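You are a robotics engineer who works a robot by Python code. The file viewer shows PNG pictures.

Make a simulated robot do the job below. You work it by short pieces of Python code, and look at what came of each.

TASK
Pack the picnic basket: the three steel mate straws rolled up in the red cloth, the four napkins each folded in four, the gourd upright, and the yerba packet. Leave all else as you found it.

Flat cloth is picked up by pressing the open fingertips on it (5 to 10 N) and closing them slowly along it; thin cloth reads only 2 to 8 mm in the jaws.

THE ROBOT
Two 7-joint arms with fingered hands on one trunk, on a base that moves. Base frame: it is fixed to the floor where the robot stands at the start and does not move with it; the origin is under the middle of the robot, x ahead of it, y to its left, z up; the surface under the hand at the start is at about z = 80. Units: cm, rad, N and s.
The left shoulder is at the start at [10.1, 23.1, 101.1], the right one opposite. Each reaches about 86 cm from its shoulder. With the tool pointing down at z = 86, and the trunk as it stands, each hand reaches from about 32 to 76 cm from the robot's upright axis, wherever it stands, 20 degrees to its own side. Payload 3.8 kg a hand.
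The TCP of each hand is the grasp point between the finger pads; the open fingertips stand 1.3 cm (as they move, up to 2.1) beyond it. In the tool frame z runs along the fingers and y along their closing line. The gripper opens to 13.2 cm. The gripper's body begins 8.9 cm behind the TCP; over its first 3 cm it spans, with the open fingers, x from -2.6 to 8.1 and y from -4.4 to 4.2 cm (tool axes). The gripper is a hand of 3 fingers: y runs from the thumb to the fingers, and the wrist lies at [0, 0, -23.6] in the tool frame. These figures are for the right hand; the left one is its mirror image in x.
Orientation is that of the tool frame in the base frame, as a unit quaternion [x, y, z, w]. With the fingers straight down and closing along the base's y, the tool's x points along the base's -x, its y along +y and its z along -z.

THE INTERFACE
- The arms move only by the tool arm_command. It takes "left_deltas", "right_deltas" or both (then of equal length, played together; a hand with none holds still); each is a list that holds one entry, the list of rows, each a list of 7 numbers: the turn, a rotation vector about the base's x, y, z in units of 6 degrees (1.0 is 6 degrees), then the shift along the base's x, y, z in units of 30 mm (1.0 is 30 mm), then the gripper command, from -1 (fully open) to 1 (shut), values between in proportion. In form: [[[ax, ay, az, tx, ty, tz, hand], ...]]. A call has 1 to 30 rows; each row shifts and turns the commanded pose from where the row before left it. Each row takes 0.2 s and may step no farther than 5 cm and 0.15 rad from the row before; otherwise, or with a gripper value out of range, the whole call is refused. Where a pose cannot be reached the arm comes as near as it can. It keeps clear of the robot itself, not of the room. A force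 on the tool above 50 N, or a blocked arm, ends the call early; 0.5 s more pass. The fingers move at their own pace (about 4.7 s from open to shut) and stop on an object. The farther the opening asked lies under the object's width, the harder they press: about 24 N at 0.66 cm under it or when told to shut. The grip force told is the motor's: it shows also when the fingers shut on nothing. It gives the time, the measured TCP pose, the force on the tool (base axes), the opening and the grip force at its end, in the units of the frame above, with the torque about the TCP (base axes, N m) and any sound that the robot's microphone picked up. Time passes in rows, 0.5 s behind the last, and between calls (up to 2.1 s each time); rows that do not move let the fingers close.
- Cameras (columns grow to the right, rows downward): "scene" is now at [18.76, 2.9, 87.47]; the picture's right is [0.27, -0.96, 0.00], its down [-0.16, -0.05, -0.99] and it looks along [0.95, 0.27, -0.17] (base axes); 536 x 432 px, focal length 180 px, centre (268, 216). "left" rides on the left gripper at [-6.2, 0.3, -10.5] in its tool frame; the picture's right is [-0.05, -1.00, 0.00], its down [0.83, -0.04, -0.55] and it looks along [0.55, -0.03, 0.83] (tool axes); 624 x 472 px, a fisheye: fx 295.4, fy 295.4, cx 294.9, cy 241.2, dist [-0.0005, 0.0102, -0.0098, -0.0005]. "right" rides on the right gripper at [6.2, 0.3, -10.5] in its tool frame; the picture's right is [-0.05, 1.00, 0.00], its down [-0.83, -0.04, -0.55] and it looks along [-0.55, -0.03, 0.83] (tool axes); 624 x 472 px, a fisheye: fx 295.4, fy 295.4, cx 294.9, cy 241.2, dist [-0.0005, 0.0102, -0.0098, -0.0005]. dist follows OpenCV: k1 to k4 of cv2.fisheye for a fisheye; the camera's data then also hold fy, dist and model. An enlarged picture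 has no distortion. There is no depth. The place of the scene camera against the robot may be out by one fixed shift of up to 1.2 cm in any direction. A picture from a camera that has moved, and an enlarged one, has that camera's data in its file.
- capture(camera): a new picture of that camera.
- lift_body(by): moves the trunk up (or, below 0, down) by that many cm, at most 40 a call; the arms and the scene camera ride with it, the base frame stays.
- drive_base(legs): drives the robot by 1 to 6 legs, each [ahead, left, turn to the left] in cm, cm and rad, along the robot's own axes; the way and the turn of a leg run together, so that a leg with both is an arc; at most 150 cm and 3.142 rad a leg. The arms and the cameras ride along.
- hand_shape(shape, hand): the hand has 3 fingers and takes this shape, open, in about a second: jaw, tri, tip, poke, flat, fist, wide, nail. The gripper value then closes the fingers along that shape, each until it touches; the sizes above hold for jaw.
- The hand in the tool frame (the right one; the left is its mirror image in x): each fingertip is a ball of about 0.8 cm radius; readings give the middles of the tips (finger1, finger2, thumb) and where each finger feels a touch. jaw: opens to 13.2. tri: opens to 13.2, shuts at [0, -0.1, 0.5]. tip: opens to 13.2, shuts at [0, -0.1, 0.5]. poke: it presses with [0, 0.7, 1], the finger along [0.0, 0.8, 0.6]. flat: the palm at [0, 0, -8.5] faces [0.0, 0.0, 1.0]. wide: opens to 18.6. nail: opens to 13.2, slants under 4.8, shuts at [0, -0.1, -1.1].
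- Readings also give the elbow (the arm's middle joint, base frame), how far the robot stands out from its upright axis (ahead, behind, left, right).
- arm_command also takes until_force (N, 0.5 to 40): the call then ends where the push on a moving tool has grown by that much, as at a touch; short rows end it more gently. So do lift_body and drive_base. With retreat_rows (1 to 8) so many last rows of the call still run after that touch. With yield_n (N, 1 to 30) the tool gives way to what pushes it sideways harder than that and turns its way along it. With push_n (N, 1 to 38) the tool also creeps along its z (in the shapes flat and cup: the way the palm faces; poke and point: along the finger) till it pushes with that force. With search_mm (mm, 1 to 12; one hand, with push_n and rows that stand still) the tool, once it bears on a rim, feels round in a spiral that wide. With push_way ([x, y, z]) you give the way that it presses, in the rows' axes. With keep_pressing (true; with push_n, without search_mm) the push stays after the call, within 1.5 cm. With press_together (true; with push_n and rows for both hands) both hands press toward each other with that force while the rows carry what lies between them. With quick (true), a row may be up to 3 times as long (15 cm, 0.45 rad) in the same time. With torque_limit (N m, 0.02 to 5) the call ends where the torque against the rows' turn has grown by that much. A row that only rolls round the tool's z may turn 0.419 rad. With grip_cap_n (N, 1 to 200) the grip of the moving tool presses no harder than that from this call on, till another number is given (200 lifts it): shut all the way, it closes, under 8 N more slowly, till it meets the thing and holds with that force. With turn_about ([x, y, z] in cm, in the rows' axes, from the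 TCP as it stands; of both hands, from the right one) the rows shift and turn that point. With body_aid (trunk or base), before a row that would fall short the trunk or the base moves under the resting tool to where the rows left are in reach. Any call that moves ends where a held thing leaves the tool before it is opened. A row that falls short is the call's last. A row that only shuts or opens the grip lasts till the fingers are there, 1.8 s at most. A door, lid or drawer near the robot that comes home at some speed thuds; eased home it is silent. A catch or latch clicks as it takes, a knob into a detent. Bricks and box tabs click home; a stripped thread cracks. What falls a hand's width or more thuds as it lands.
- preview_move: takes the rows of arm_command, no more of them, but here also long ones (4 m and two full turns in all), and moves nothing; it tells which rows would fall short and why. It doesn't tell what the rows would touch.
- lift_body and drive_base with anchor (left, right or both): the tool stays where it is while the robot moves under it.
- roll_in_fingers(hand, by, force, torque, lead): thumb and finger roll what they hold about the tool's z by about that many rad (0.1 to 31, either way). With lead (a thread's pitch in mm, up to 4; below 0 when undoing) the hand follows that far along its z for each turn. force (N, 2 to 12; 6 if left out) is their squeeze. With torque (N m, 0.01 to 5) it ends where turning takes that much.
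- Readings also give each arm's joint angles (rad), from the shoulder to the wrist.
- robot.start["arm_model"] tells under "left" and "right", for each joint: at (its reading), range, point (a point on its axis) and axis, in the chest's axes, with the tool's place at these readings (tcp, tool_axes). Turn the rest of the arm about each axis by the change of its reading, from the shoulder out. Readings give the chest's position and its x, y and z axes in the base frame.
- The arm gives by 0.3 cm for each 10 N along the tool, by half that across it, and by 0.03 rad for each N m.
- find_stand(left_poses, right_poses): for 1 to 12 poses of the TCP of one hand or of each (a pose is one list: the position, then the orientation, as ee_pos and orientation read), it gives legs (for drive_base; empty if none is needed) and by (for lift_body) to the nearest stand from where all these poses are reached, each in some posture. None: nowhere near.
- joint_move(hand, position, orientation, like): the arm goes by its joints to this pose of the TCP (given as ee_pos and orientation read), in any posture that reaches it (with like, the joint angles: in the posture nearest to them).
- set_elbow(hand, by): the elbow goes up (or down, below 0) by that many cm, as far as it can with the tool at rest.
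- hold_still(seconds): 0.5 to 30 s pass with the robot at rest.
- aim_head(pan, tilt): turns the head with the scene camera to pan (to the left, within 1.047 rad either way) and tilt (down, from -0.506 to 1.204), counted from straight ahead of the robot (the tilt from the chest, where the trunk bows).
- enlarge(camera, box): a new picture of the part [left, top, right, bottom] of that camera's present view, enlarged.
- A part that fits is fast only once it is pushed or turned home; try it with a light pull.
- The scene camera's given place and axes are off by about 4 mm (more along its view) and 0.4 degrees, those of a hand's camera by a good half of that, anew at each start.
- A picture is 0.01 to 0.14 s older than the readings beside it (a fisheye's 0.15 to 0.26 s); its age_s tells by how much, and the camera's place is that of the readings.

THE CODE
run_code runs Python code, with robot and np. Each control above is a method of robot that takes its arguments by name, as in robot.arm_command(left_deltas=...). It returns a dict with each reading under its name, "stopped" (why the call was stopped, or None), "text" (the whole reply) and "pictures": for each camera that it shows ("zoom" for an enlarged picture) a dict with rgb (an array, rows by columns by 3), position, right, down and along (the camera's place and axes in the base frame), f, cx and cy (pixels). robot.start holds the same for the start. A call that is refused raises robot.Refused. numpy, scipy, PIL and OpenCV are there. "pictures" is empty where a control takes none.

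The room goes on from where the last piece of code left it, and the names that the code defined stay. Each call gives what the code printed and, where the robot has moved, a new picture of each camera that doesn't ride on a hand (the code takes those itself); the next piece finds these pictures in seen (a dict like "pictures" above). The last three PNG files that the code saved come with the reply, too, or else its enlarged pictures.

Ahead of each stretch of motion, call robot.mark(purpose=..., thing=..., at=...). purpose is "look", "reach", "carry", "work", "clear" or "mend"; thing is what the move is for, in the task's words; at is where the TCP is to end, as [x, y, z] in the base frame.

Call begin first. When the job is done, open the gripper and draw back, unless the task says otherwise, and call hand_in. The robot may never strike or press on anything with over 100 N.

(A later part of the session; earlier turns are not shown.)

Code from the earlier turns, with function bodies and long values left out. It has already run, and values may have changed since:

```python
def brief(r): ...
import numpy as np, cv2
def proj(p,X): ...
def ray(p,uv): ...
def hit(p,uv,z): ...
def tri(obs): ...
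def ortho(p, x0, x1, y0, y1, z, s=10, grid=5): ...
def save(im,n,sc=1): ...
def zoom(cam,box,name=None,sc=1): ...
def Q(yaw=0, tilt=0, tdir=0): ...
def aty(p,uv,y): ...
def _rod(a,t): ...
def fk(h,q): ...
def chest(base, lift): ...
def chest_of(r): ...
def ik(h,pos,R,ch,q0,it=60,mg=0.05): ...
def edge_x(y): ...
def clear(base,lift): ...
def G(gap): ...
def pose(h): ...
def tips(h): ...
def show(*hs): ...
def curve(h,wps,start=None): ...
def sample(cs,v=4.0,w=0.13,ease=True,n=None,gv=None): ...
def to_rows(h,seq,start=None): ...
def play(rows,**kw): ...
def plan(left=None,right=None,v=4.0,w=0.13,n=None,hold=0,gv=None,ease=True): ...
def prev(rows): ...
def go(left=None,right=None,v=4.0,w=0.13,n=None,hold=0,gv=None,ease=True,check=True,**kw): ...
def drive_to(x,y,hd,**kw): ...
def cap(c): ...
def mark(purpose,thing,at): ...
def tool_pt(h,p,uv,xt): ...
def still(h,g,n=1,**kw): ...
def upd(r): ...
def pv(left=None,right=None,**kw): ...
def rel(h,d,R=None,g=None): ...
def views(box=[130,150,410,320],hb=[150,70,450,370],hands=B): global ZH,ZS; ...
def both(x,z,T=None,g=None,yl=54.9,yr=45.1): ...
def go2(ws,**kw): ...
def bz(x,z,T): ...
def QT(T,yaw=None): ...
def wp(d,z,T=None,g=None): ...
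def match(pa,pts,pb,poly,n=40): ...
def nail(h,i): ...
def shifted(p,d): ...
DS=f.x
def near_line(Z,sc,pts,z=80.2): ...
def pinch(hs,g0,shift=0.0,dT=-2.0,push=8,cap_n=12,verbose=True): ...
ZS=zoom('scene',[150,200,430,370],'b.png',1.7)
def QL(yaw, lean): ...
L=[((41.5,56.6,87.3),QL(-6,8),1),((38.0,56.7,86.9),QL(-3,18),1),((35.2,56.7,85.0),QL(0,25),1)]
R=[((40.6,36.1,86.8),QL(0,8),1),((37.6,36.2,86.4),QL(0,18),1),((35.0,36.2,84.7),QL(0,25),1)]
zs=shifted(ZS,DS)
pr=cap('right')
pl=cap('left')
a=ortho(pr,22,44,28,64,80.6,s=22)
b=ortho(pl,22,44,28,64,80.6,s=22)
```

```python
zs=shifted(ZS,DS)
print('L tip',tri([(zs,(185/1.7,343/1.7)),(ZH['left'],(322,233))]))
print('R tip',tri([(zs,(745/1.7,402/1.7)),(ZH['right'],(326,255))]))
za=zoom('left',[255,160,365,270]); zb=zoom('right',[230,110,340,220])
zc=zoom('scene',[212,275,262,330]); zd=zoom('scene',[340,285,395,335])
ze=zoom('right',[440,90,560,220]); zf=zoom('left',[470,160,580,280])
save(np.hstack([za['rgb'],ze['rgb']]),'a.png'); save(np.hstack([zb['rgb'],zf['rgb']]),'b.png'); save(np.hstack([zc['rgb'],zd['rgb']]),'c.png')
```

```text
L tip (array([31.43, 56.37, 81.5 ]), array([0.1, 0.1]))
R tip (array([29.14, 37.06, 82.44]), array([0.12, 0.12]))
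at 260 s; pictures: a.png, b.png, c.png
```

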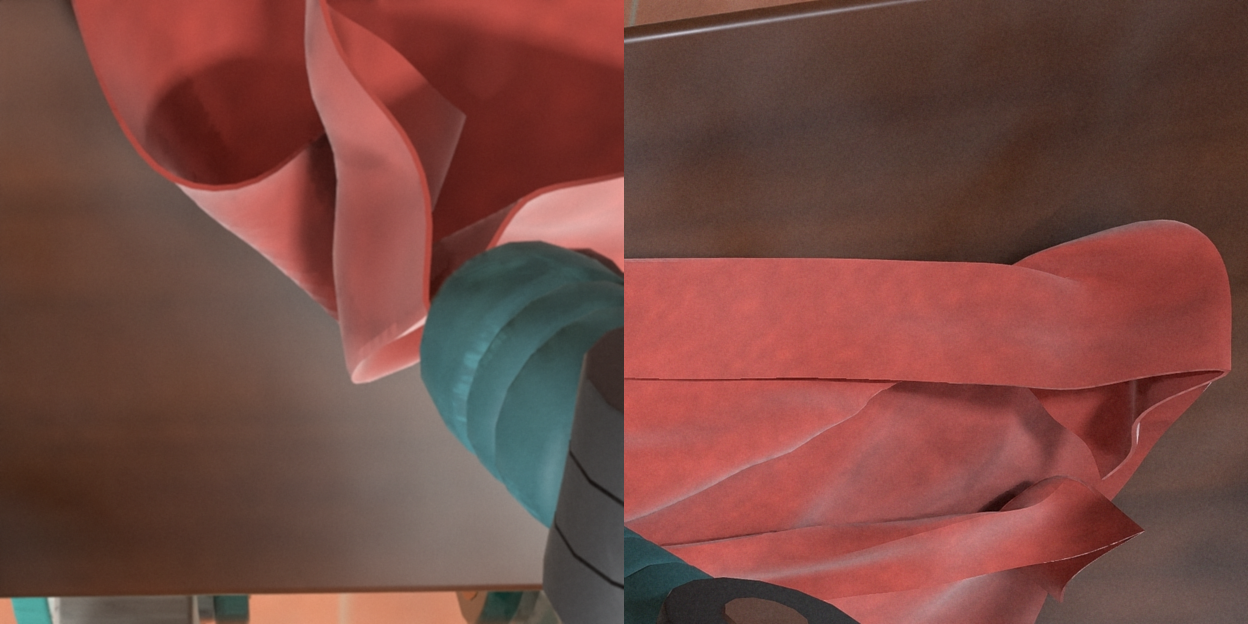

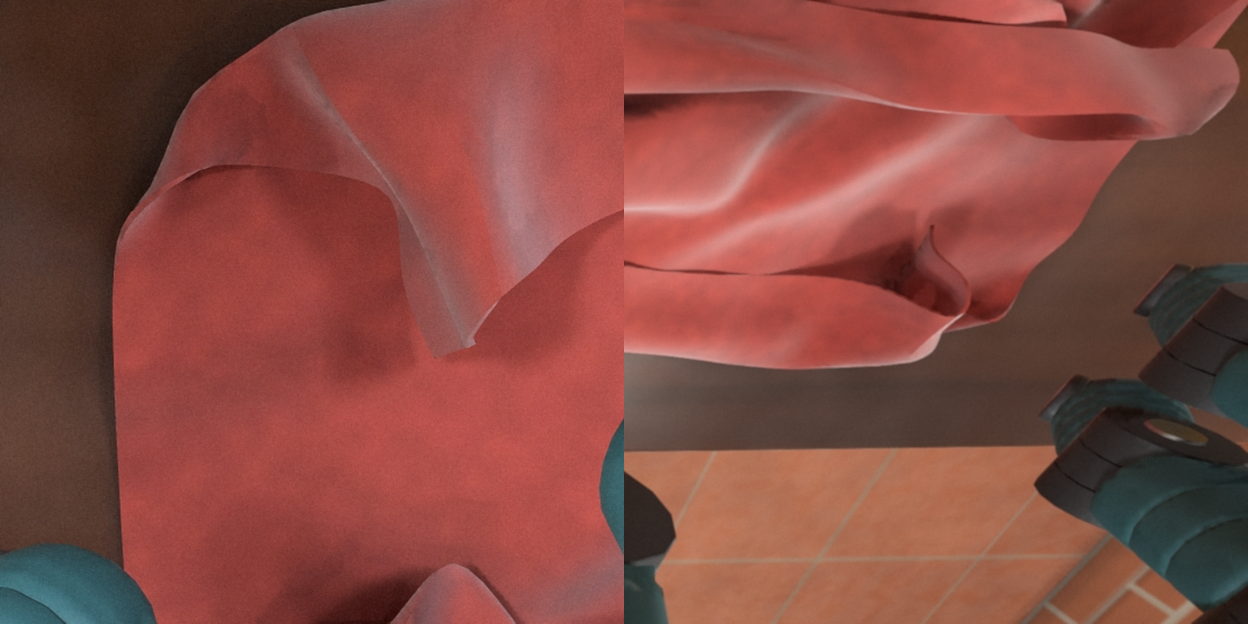

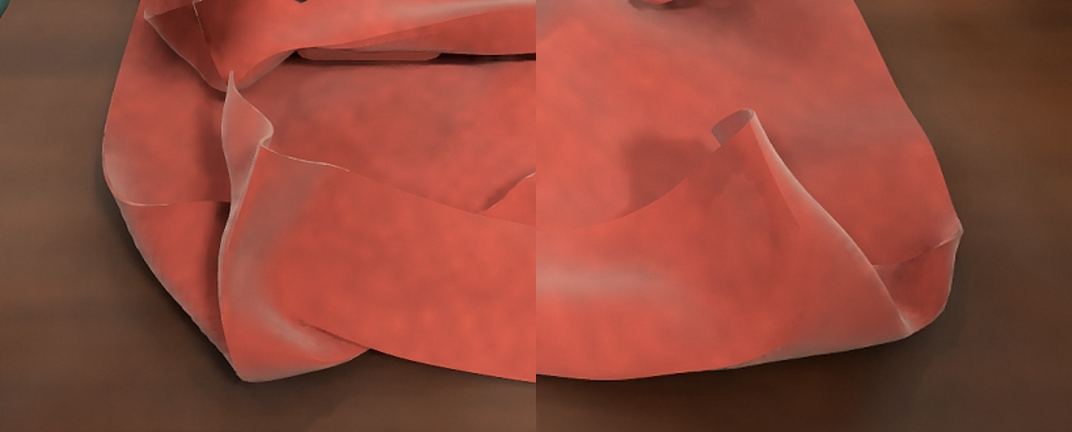

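```python
mark('reach','red cloth',[30.5,56.2,81.9])
r=go(left=[((30.5,56.2,84),Q(0),G(2.2)),((30.5,56.2,81.9),Q(0),G(2.2))],right=[((28.3,36.9,84.2),Q(0),G(2.6)),((28.3,36.9,82.0),Q(0),G(2.6))],v=1.8)
show('left','right')
views([190,220,400,360],[190,140,410,340])
```

```text
t 261.3 stopped: None base [-8.1, 49.13, 0.04] chest [-9.47, 49.0, 117.79]
  left [30.57 56.22 81.87] z [ 0.  0. -1.] y [0. 1. 0.] F [0.0, 0.2, 0.1] gap 2.17 gf 0.2 jaw q [ 1.48  0.69 -1.51  1.83 -1.77  1.3  -0.14]
    tips [[31.8, 58.15, 81.27], [29.38, 58.27, 81.29], [30.57, 54.23, 81.46]] {}
  right [28.31 36.88 81.98] z [ 0.  0. -1.] y [0. 1. 0.] F [0.5, 0.1, 0.3] gap 2.64 gf 0.1 jaw q [ 1.33  0.94 -1.43  2.06  1.28 -1.34 -0.09]
    tips [[27.14, 39.03, 81.46], [29.46, 38.97, 81.53], [28.34, 34.63, 81.6]] {}
  > left joints allow a turn about the tool's z of: [2.793, -3.491]
  > right joints allow a turn about the tool's z of: [3.316, -2.967]
at 261 s; pictures: scene, a.png, b.png
```

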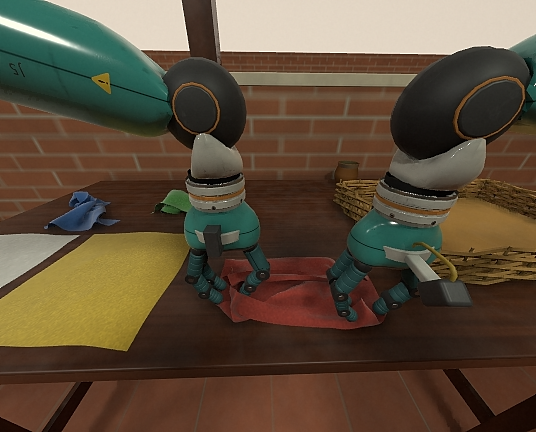

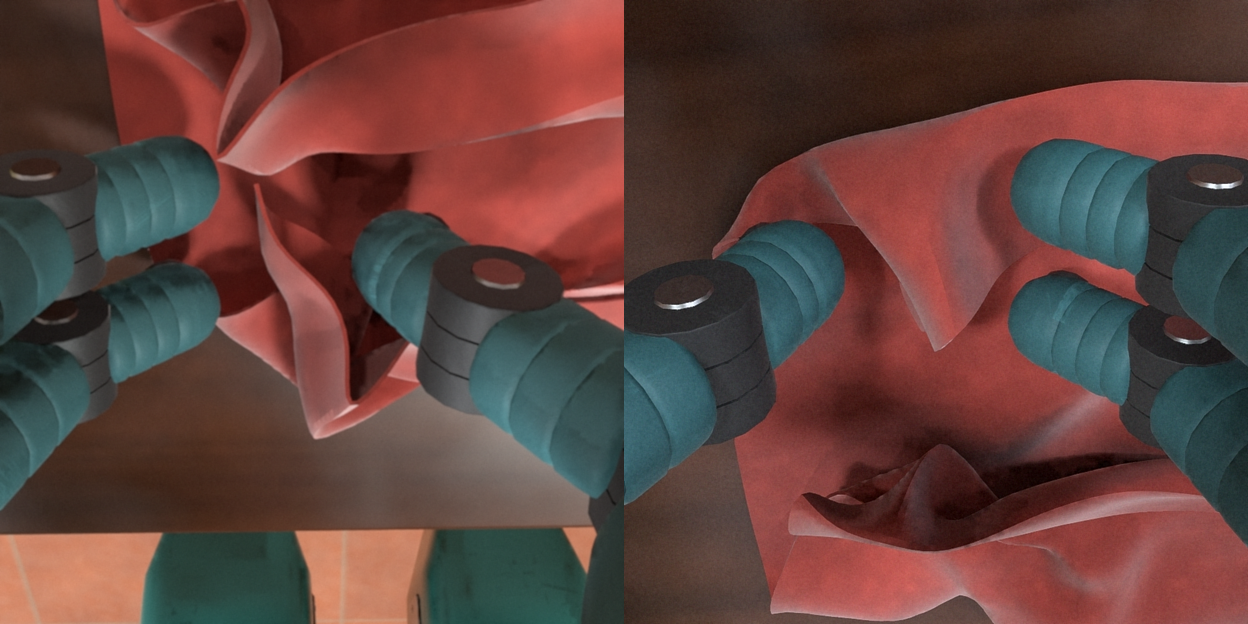

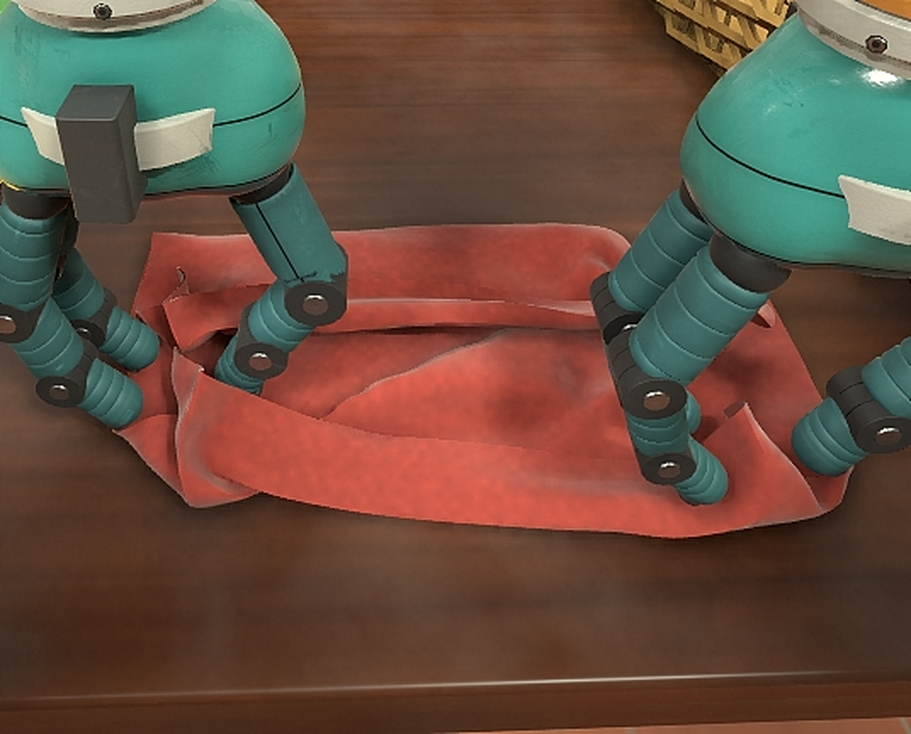

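```python
mark('work','red cloth',[28,46.5,85])
r=go(left=[((30.2,56.3,81.8),Q(0),G(0.8)),((30.2,56.3,81.8),Q(0),1)],right=[((28.3,37.0,82.0),Q(0),G(0.8)),((28.3,37.0,82.0),Q(0),1)],n=5,hold=1,grip_cap_n=12)
show('left','right')
r=go(left=[((28.5,56.8,85.5),Q(0),1)],right=[((27.6,36.3,85.5),Q(0),1)],v=1.0)
show('left','right')
views([190,220,400,360],[150,100,450,380])
```

```text
t 263.1 stopped: None base [-8.1, 49.13, 0.04] chest [-9.47, 49.0, 117.79]
  left [30.18 56.27 81.76] z [ 0.  0. -1.] y [0. 1. 0.] F [0.0, 0.0, 0.4] gap 0.62 gf 11.8 jaw q [ 1.47  0.69 -1.52  1.84 -1.78  1.29 -0.12]
    tips [[31.35, 56.83, 81.49], [28.95, 56.82, 81.46], [30.15, 55.79, 81.67]] {}
  right [28.3  36.97 81.96] z [ 0.  0. -1.] y [0. 1. 0.] F [0.4, 0.1, 0.3] gap 0.0 gf 0.1 jaw q [ 1.33  0.93 -1.43  2.06  1.28 -1.34 -0.09]
    tips [[27.12, 37.72, 81.47], [29.52, 37.67, 81.5], [28.29, 36.17, 81.61]] {}
  > left joints allow a turn about the tool's z of: [2.793, -3.491]
  > right joints allow a turn about the tool's z of: [3.316, -2.967]
t 264.8 stopped: None base [-8.1, 49.12, 0.04] chest [-9.4, 49.0, 117.73]
  left [28.46 56.8  85.47] z [ 0.  0. -1.] y [-0.01  1.    0.  ] F [0.4, 0.3, 0.0] gap 0.15 gf 12.0 jaw q [ 1.53  0.76 -1.49  1.97 -1.73  1.33 -0.06]
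    tips [[29.64, 57.3, 85.07], [27.32, 57.45, 85.06], [28.38, 56.28, 85.27]] {}
  right [27.61 36.34 85.49] z [ 0.  0. -1.] y [-0.  1.  0.] F [0.6, 0.2, 0.2] gap 0.0 gf 11.9 jaw q [ 1.39  0.99 -1.4   2.14  1.36 -1.37 -0.08]
    tips [[26.39, 36.82, 84.84], [28.81, 36.55, 84.99], [27.61, 35.74, 84.99]] {}
  > left joints allow a turn about the tool's z of: [2.967, -3.316]
  > right joints allow a turn about the tool's z of: [3.142, -2.967]
at 265 s; pictures: scene, a.png, b.png
```

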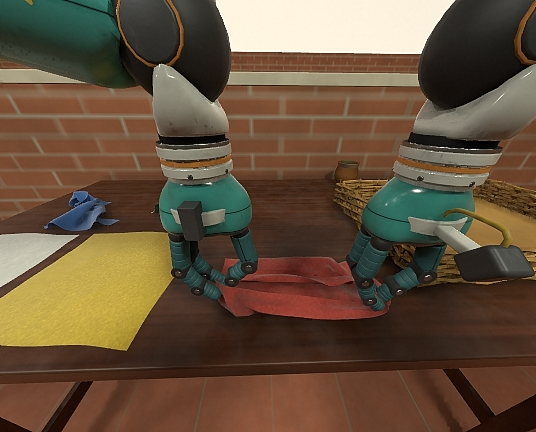

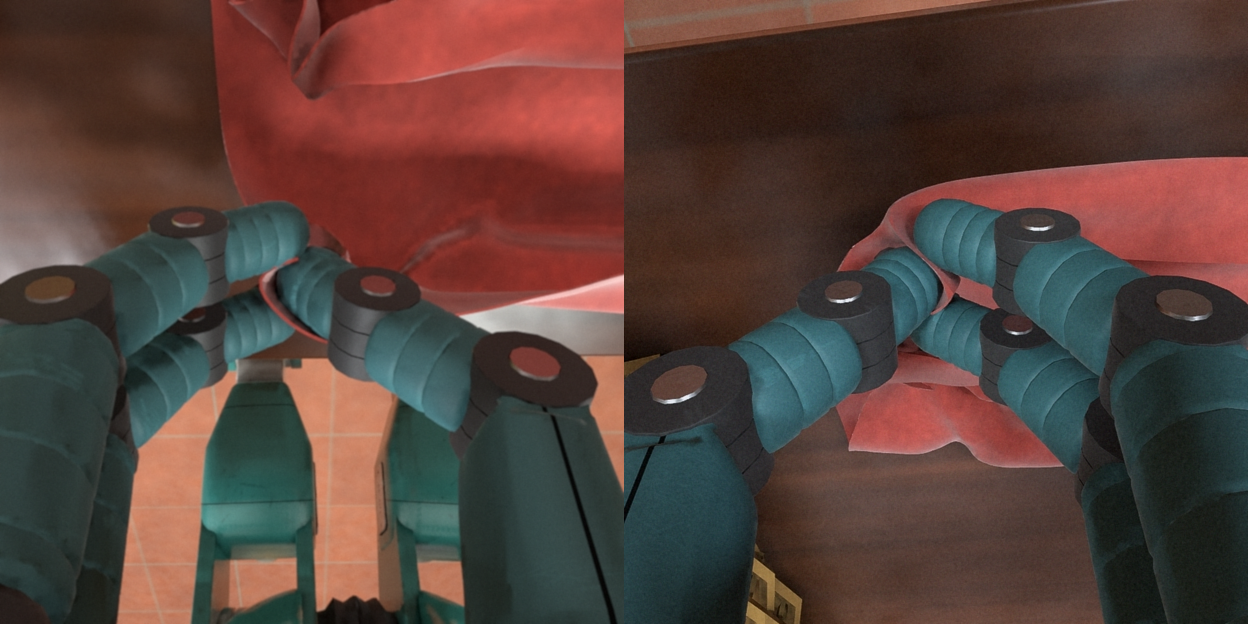

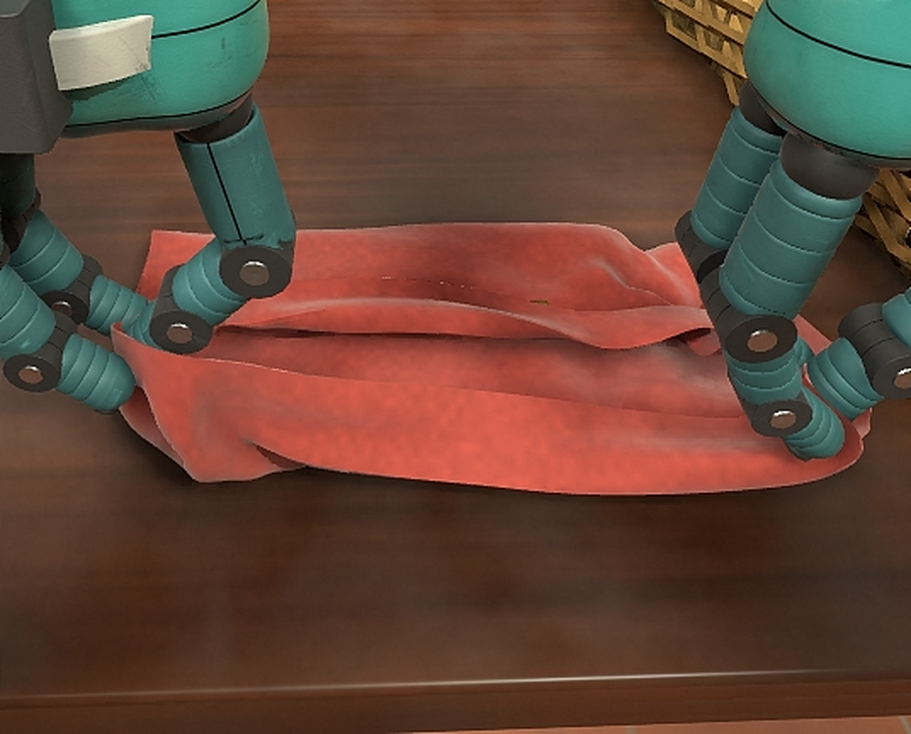

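```python
r=go(left=[((28.5,57.4,90.5),Q(0),1)],right=[((28.3,35.7,90.5),Q(0),1)],v=1.2)
show('left','right')
views([170,200,420,360],[130,60,470,400])
```

```text
t 266.4 stopped: None base [-8.1, 49.12, 0.04] chest [-9.4, 49.01, 117.73]
  left [28.46 57.44 90.52] z [-0. -0. -1.] y [ 0.  1. -0.] F [0.2, -0.2, -0.3] gap 0.15 gf 12.6 jaw q [ 1.6   0.82 -1.43  2.02 -1.62  1.39 -0.08]
    tips [[29.64, 57.93, 90.12], [27.32, 58.1, 90.11], [28.38, 56.92, 90.32]] {}
  right [28.36 35.68 90.51] z [ 0.  0. -1.] y [-0.  1.  0.] F [0.6, 0.4, -0.1] gap 0.0 gf 12.4 jaw q [ 1.46  1.05 -1.33  2.16  1.49 -1.43 -0.11]
    tips [[27.14, 36.16, 89.86], [29.56, 35.89, 90.01], [28.36, 35.08, 90.01]] {}
  > left joints allow a turn about the tool's z of: [2.793, -3.142]
  > right joints allow a turn about the tool's z of: [3.142, -2.793]
at 266 s; pictures: scene, a.png, b.png
```

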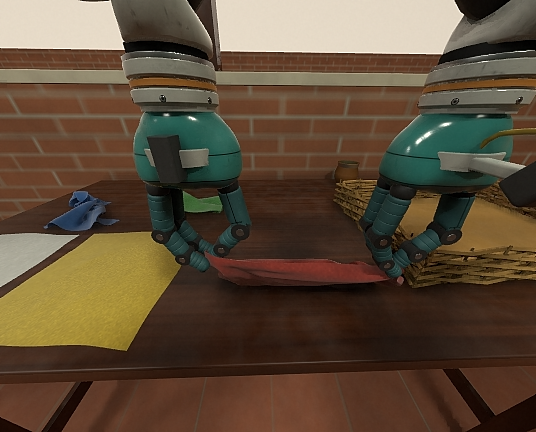

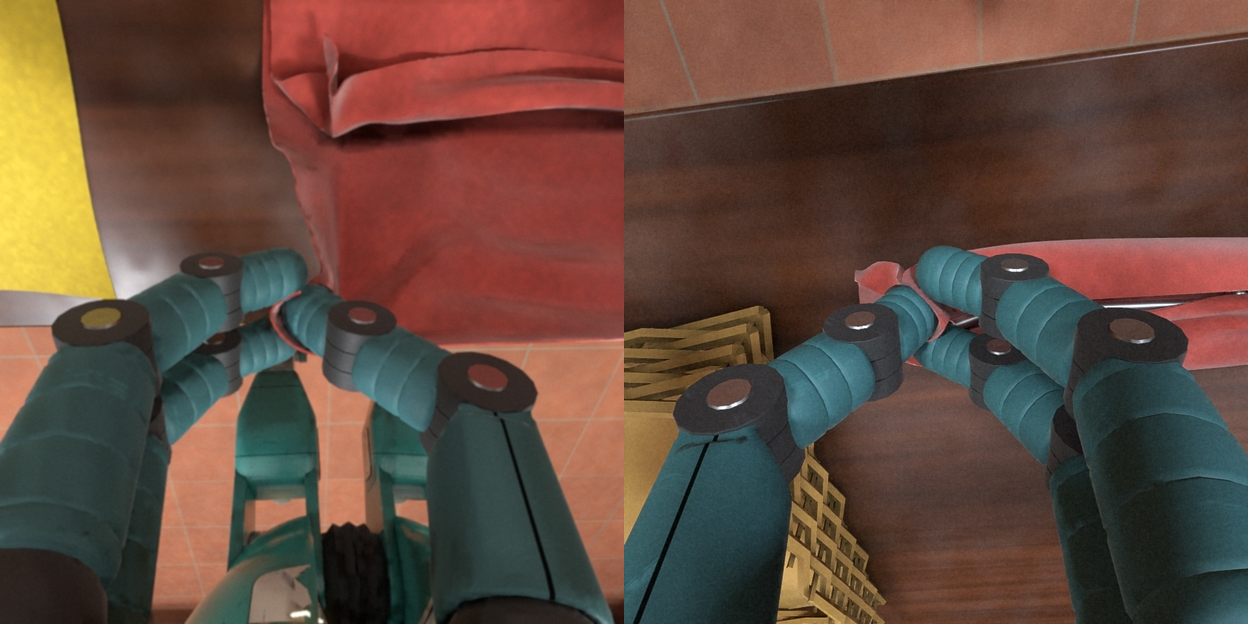

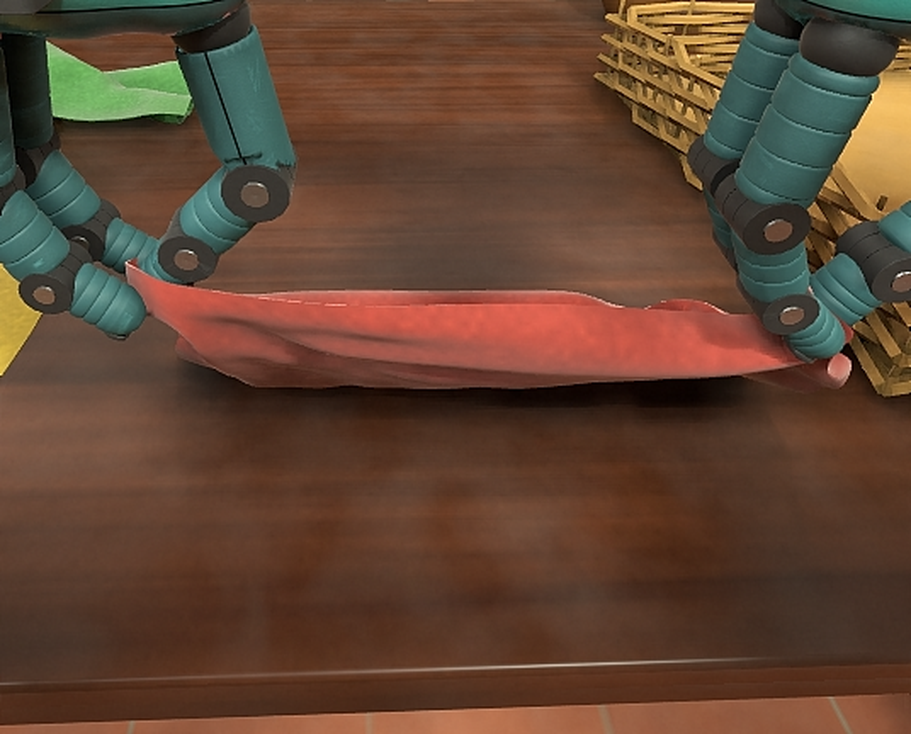

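```python
pr=cap('right'); pl=cap('left')
a=ortho(pr,24,44,28,64,80.6,s=24); b=ortho(pl,24,44,28,64,80.6,s=24)
save(np.vstack([np.array(a),np.array(b)]),'c.png')
za=zoom('left',[230,20,560,320],'a.png',1.4); zb=zoom('right',[250,170,600,400],'b.png',1.4)
```

```text
at 266 s; pictures: c.png, a.png, b.png
```

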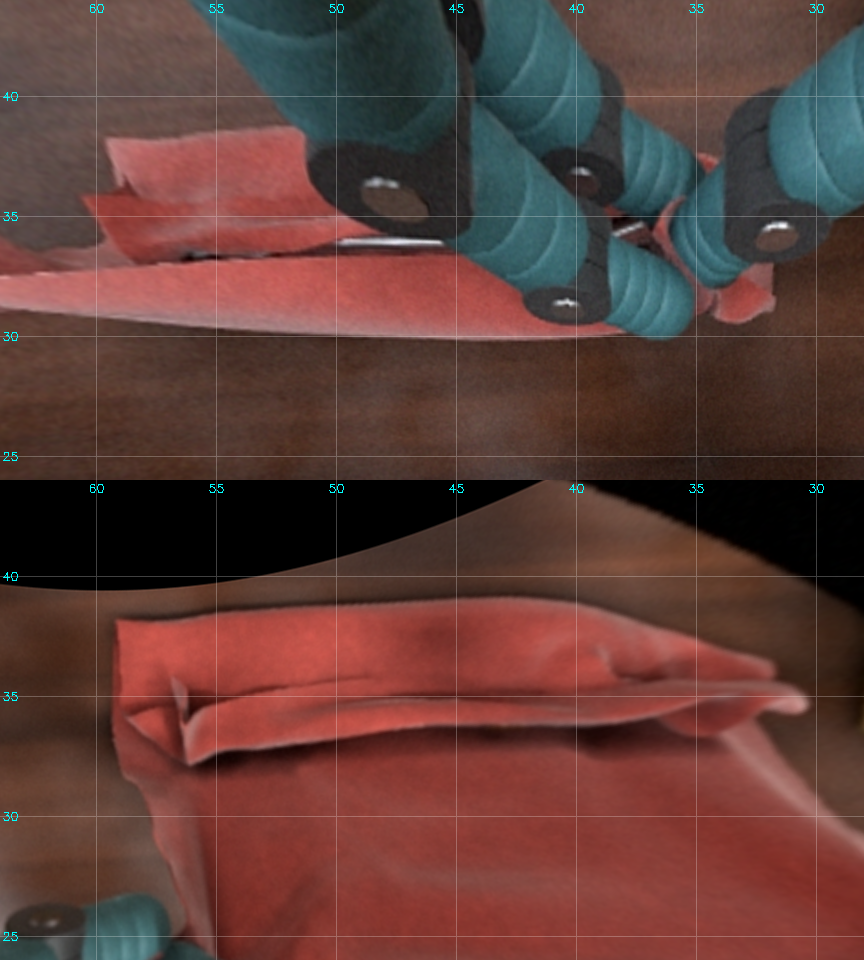

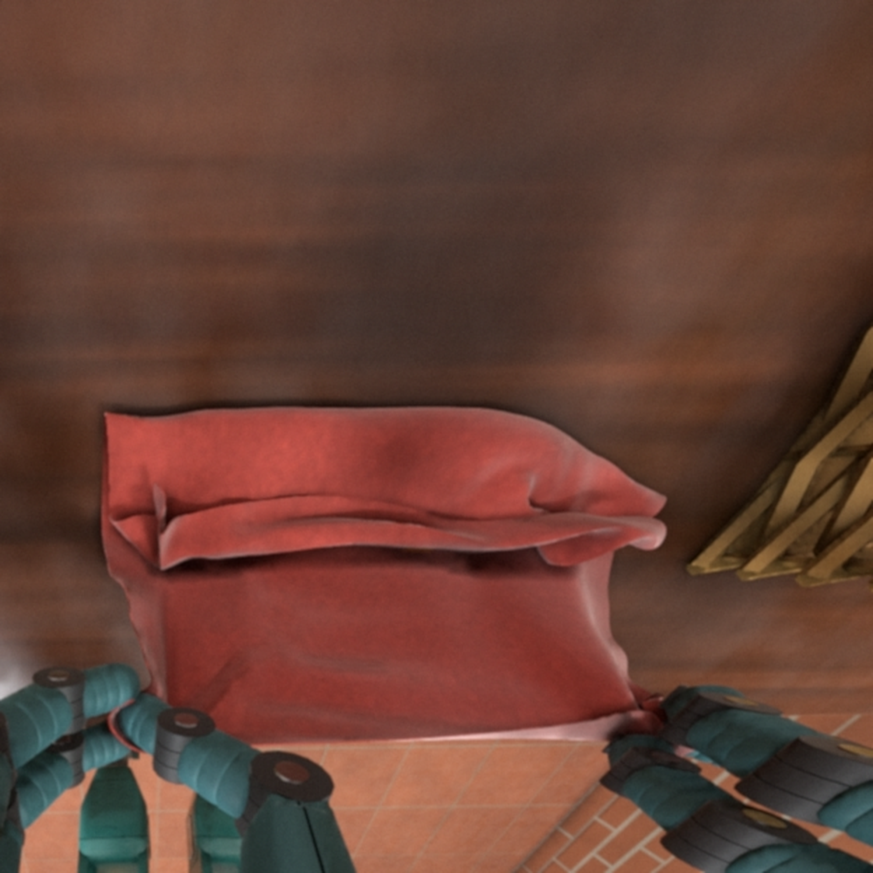

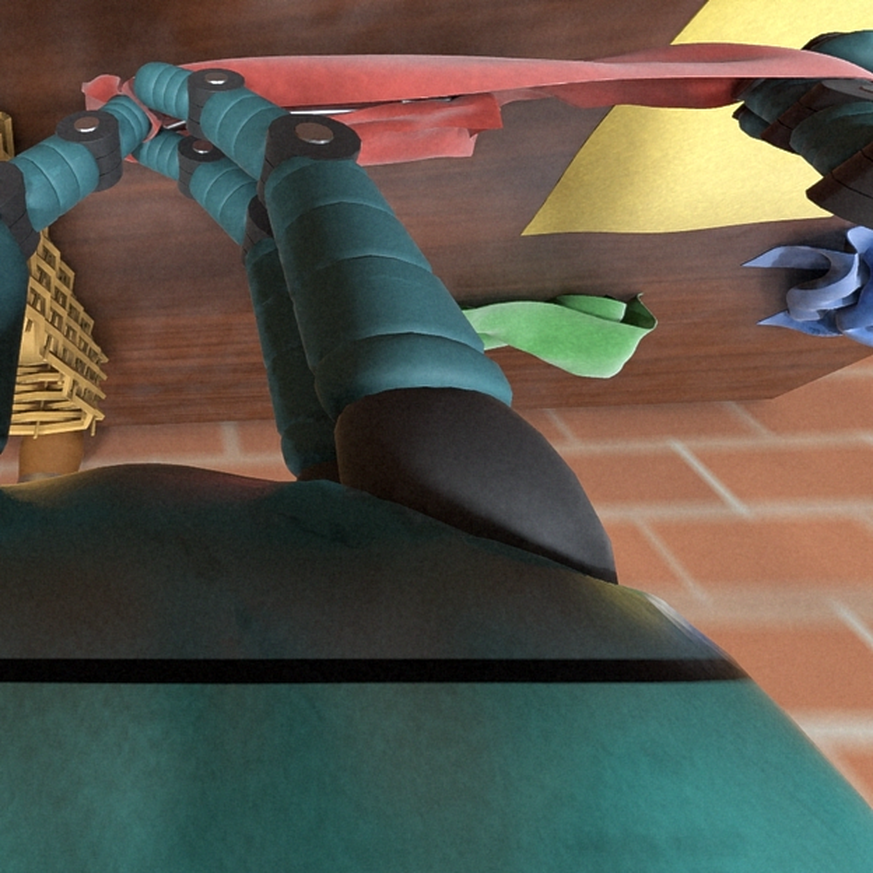

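```python
mark('work','red cloth',[43,46.5,82.4])
W=[(30.7,91.3,0),(33,91.6,0),(37.4,90.6,-3),(40.8,88.0,-6),(42.6,85.0,-10)]
L=[((x+0.0,57.7,z+0.2),QL(0,t),1) for x,z,t in W]; R=[((x-0.1,35.5,z-0.1),QL(0,t),1) for x,z,t in W]
print(pv(L,R,v=1.5))
r=go(left=L,right=R,v=1.5)
show('left','right')
views([170,200,420,360],[130,60,470,400])
```

```text
(13, ['every row is in reach'])
t 269.4 stopped: None base [-8.1, 49.12, 0.04] chest [-9.45, 49.01, 117.79]
  left [42.62 57.7  85.21] z [-0.17  0.   -0.99] y [0. 1. 0.] F [0.2, -0.3, 0.0] gap 0.15 gf 12.1 jaw q [ 1.55  0.51 -1.42  1.1  -1.46  1.47 -0.72]
    tips [[43.71, 58.19, 84.61], [41.43, 58.36, 85.0], [42.51, 57.18, 85.03]] {}
  right [42.48 35.48 84.91] z [-0.18 -0.   -0.98] y [ 0.01  1.   -0.  ] F [0.3, 1.1, 0.1] gap 0.0 gf 12.0 jaw q [ 1.44  0.75 -1.35  1.3   1.63 -1.48 -0.7 ]
    tips [[41.17, 35.97, 84.48], [43.58, 35.68, 84.21], [42.33, 34.97, 84.54]] {}
  > left joints allow a turn about the tool's z of: [2.269, -3.665]
  > right joints allow a turn about the tool's z of: [3.665, -2.269]
at 269 s; pictures: scene, a.png, b.png
```

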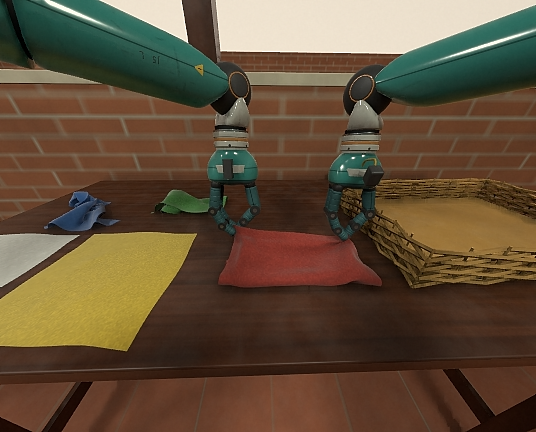

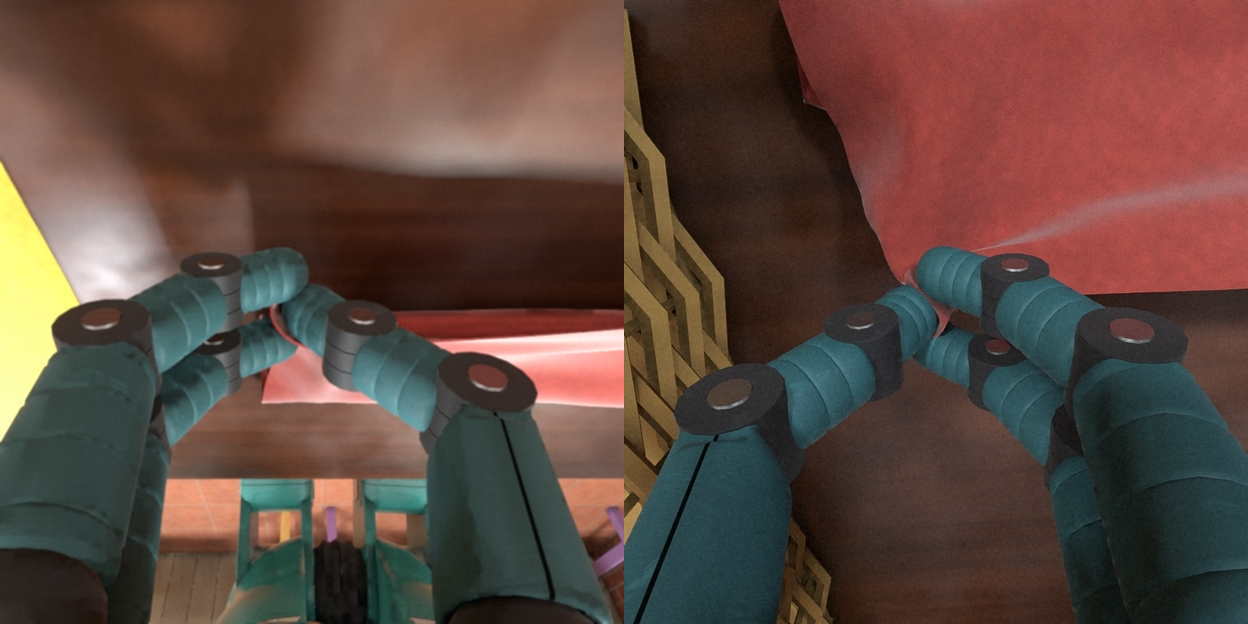

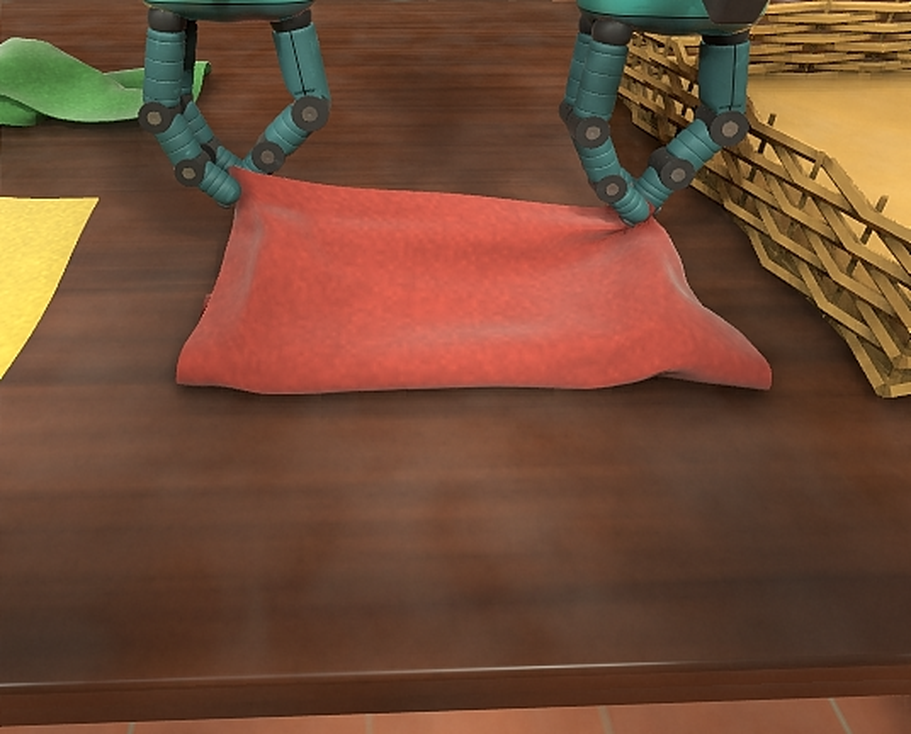

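```python
zs=shifted(ZS,DS)
for uv in [(180,383),(270,393),(450,388),(600,388),(768,388)]: print(np.round(hit(zs,(uv[0]/1.7,uv[1]/1.7),80.2),1))
r=go(left=[((43.6,57.7,83.3),QL(0,-8),1),((43.9,57.7,81.9),QL(0,-5),1)],right=[((43.3,35.5,83.2),QL(0,-8),1),((43.6,35.5,81.9),QL(0,-5),1)],v=0.8)
show('left','right')
views([170,200,420,360],[130,60,470,400])
zs=shifted(ZS,DS)
```

```text
[32.5 58.9 80.2]
[32.1 54.6 80.2]
[32.7 46.3 80.2]
[33.  39.3 80.2]
[33.3 31.6 80.2]
t 271.1 stopped: None base [-8.1, 49.13, 0.04] chest [-9.46, 49.01, 117.79]
  left [43.91 57.67 81.97] z [-0.09  0.   -1.  ] y [0. 1. 0.] F [0.0, -0.2, -0.1] gap 0.15 gf 11.5 jaw q [ 1.51  0.5  -1.45  1.1  -1.54  1.36 -0.71]
    tips [[45.05, 58.16, 81.47], [42.74, 58.33, 81.66], [43.81, 57.15, 81.78]] {}
  right [43.55 35.53 81.87] z [-0.09  0.   -1.  ] y [-0.  1.  0.] F [0.3, 0.9, 0.3] gap 0.0 gf 12.2 jaw q [ 1.4   0.74 -1.37  1.32  1.53 -1.38 -0.68]
    tips [[42.28, 36.01, 81.33], [44.7, 35.74, 81.27], [43.44, 35.02, 81.49]] {}
  > left joints allow a turn about the tool's z of: [2.269, -3.665]
  > right joints allow a turn about the tool's z of: [3.665, -2.269]
at 271 s; pictures: scene, a.png, b.png
```

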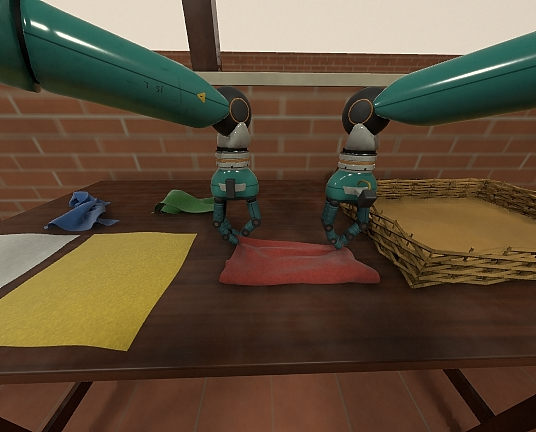

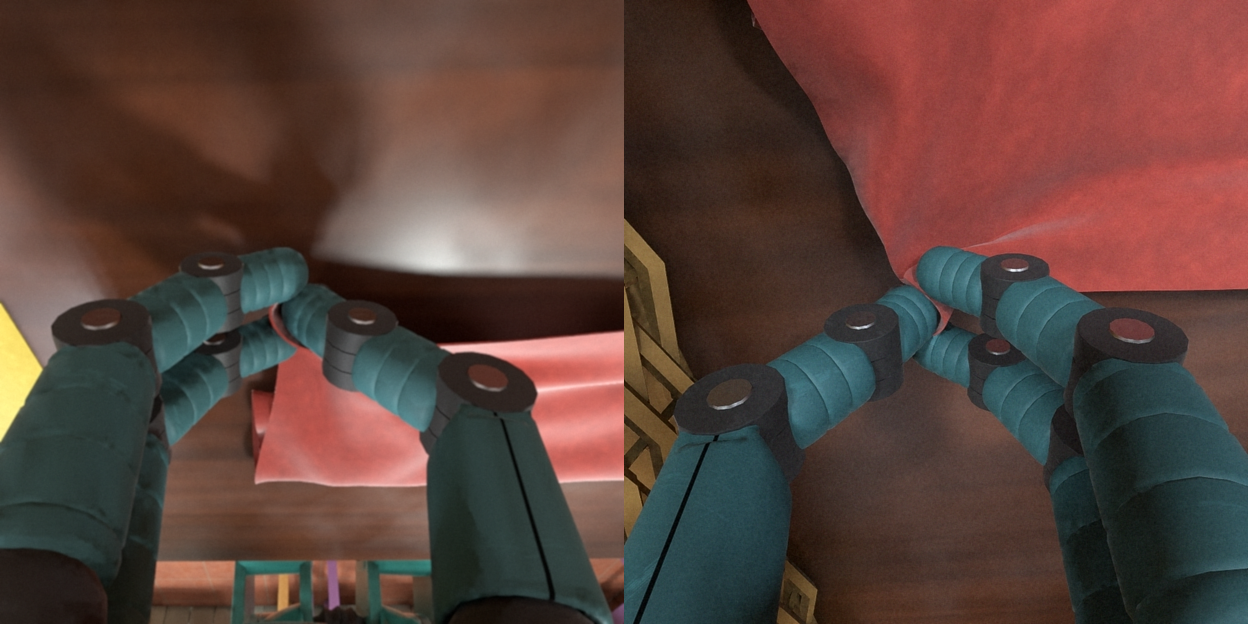

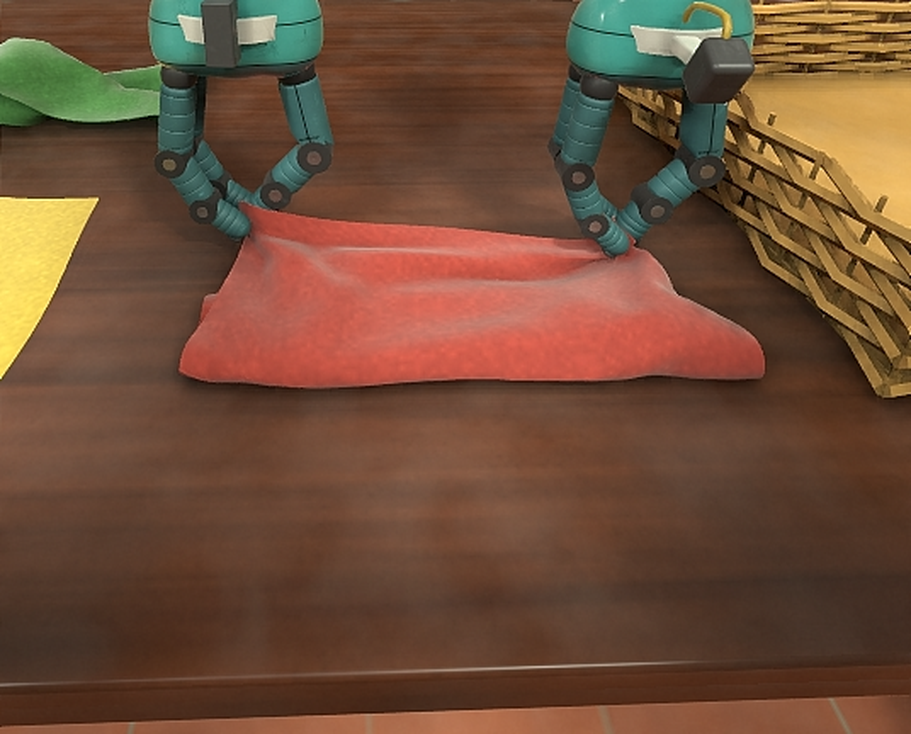

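```python
mark('reach','red cloth with the straws',[36,46,87])
r=go(left=[((44.0,57.9,81.7),Q(0),G(1.2)),((44.0,58.3,82.0),Q(0),G(2.4)),((43.6,58.5,85),Q(5),G(3.5)),((36.3,58.2,87),Q(90),G(6.5))],
     right=[((43.7,35.3,81.7),Q(0),G(1.2)),((43.7,35.0,82.0),Q(0),G(2.4)),((43.3,34.8,85),Q(5),G(3.5)),((36.3,34.5,87),Q(90),G(6.5))],v=2.5)
show('left','right')
pr=cap('right'); pl=cap('left')
a=ortho(pr,28,50,28,64,80.6,s=22); b=ortho(pl,28,50,28,64,80.6,s=22)
save(np.vstack([np.array(a),np.array(b)]),'c.png')
views([190,210,400,340],[130,60,470,380])
```

```text
t 274.5 stopped: None base [-8.1, 49.13, 0.04] chest [-9.4, 49.01, 117.75]
  left [36.28 58.24 86.92] z [-0. -0. -1.] y [-1. -0.  0.] F [-0.2, 0.2, 0.1] gap 6.42 gf 0.0 jaw q [ 1.55  0.74 -1.45  1.69 -1.63  1.35  1.24]
    tips [[32.32, 59.46, 86.5], [32.29, 57.02, 86.43], [40.45, 58.23, 86.47]] {}
  right [36.34 34.54 87.07] z [-0. -0. -1.] y [-1.   -0.01  0.  ] F [0.6, -0.4, 0.3] gap 6.39 gf 0.0 jaw q [ 1.45  0.98 -1.39  1.83  1.49 -1.36 -1.94]
    tips [[32.33, 33.27, 86.55], [32.31, 35.74, 86.53], [40.39, 34.5, 86.66]] {}
  > left joints allow a turn about the tool's z of: [4.189, -1.745]
  > right joints allow a turn about the tool's z of: [4.887, -1.047]
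at 274 s; pictures: scene, c.png, a.png, b.png
```

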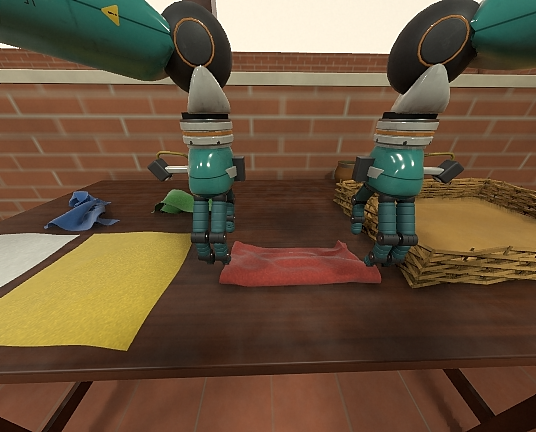

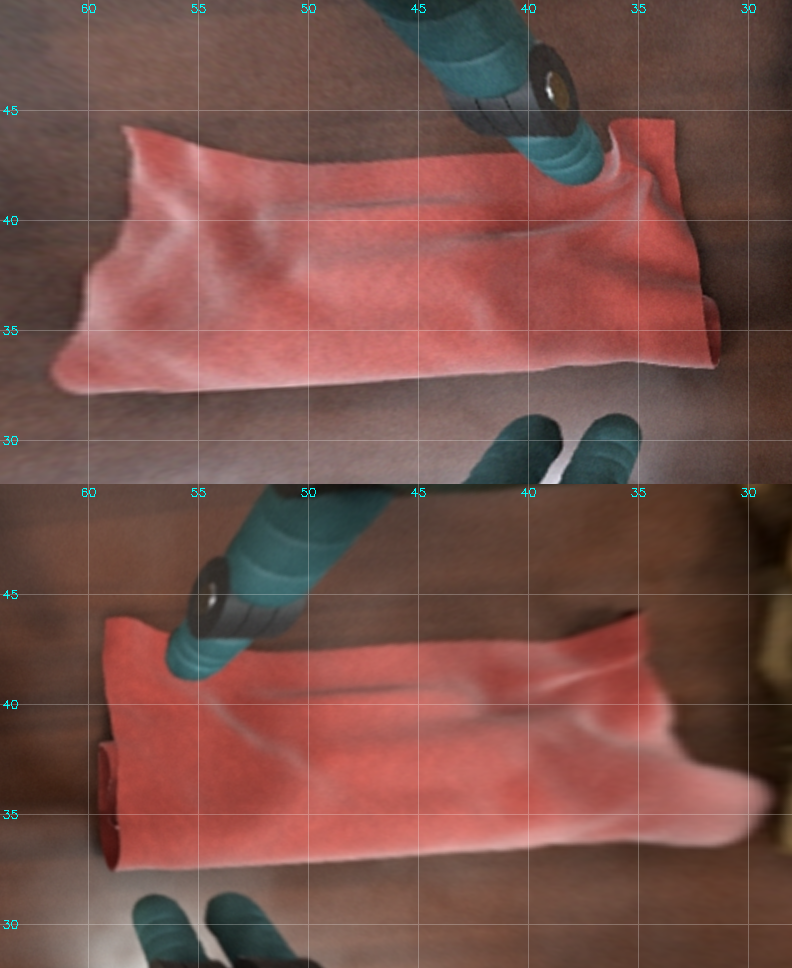

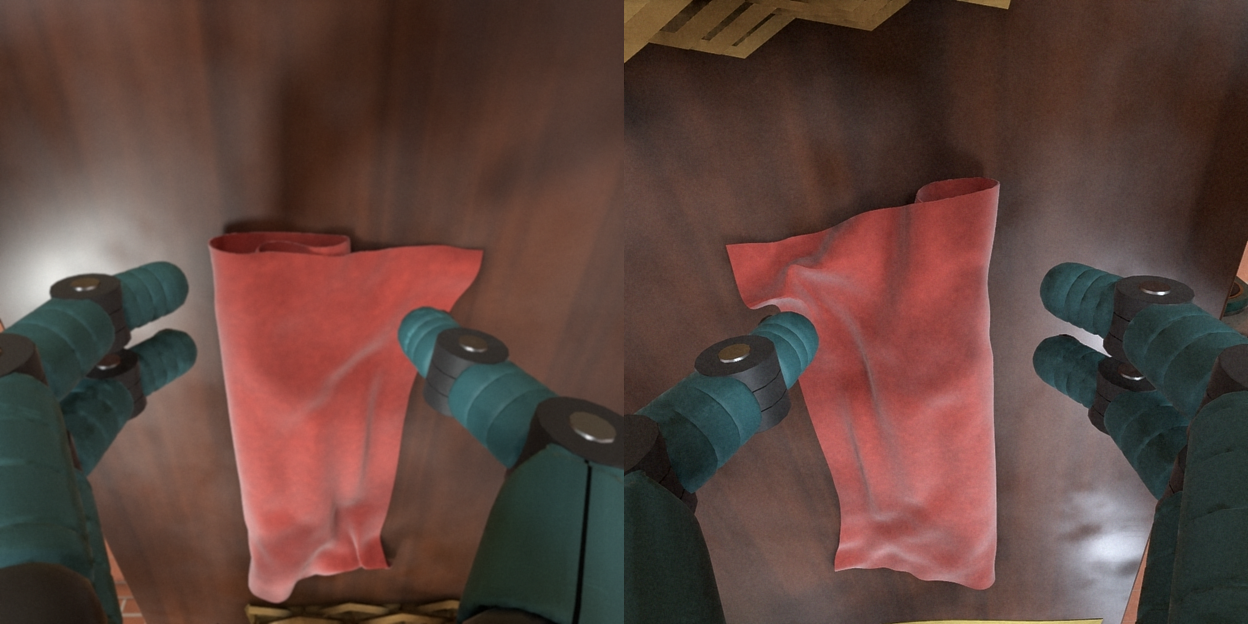

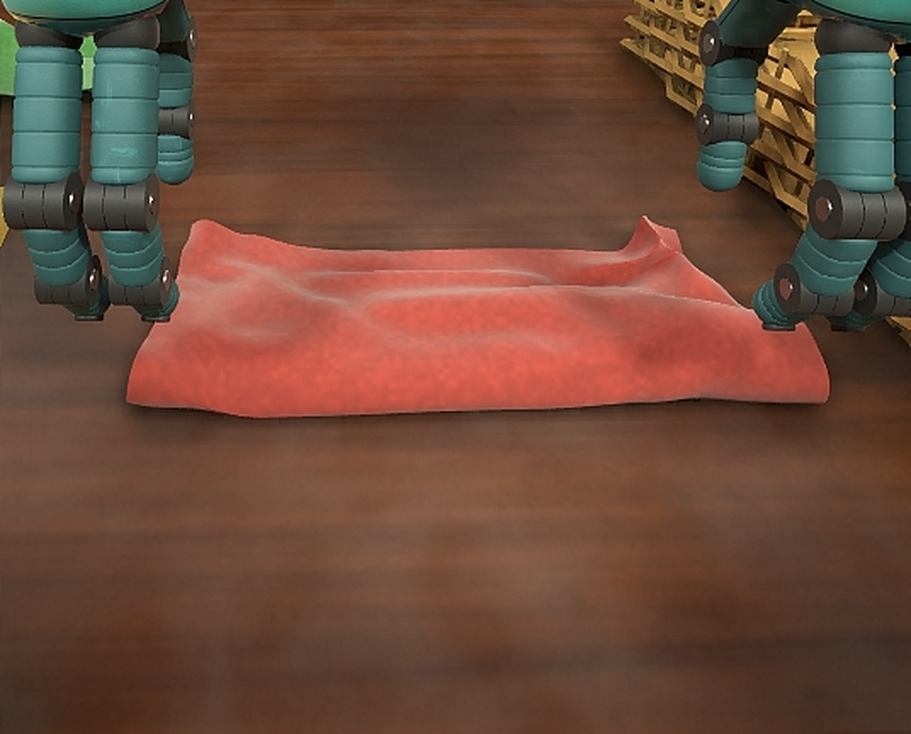

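```python
mark('work','red cloth with the straws',[36.5,47,81.3])
r=go(left=[((35.5,54.2,84.5),Q(91),G(6.6)),((35.5,53.8,81.35),Q(91),G(6.6))],right=[((36.2,40.0,84.5),Q(92),G(6.6)),((36.2,40.7,81.35),Q(92),G(6.6))],v=2.0,until_force=5)
show('left','right')
views([190,210,400,340],[130,100,470,400])
```

```text
t 278.6 stopped: None base [-8.1, 49.12, 0.04] chest [-9.42, 49.01, 117.77]
  left [35.5  53.8  81.39] z [-0.  0. -1.] y [-1.   -0.02  0.  ] F [-0.3, 0.4, 0.1] gap 6.48 gf 0.0 jaw q [ 1.51  0.57 -1.51  1.58 -1.71  1.29  1.31]
    tips [[31.52, 54.97, 80.98], [31.53, 52.53, 80.9], [39.67, 53.85, 80.94]] {}
  right [36.19 40.68 81.29] z [ 0.  0. -1.] y [-1.   -0.03  0.  ] F [0.3, -0.1, 0.1] gap 6.51 gf 0.0 jaw q [ 1.42  0.76 -1.46  1.7   1.39 -1.3  -1.88]
    tips [[32.21, 39.31, 80.76], [32.03, 41.79, 80.82], [40.41, 40.84, 80.97]] {}
  > left joints allow a turn about the tool's z of: [4.189, -1.745]
  > right joints allow a turn about the tool's z of: [5.236, -1.047]
at 279 s; pictures: scene, a.png, b.png
```

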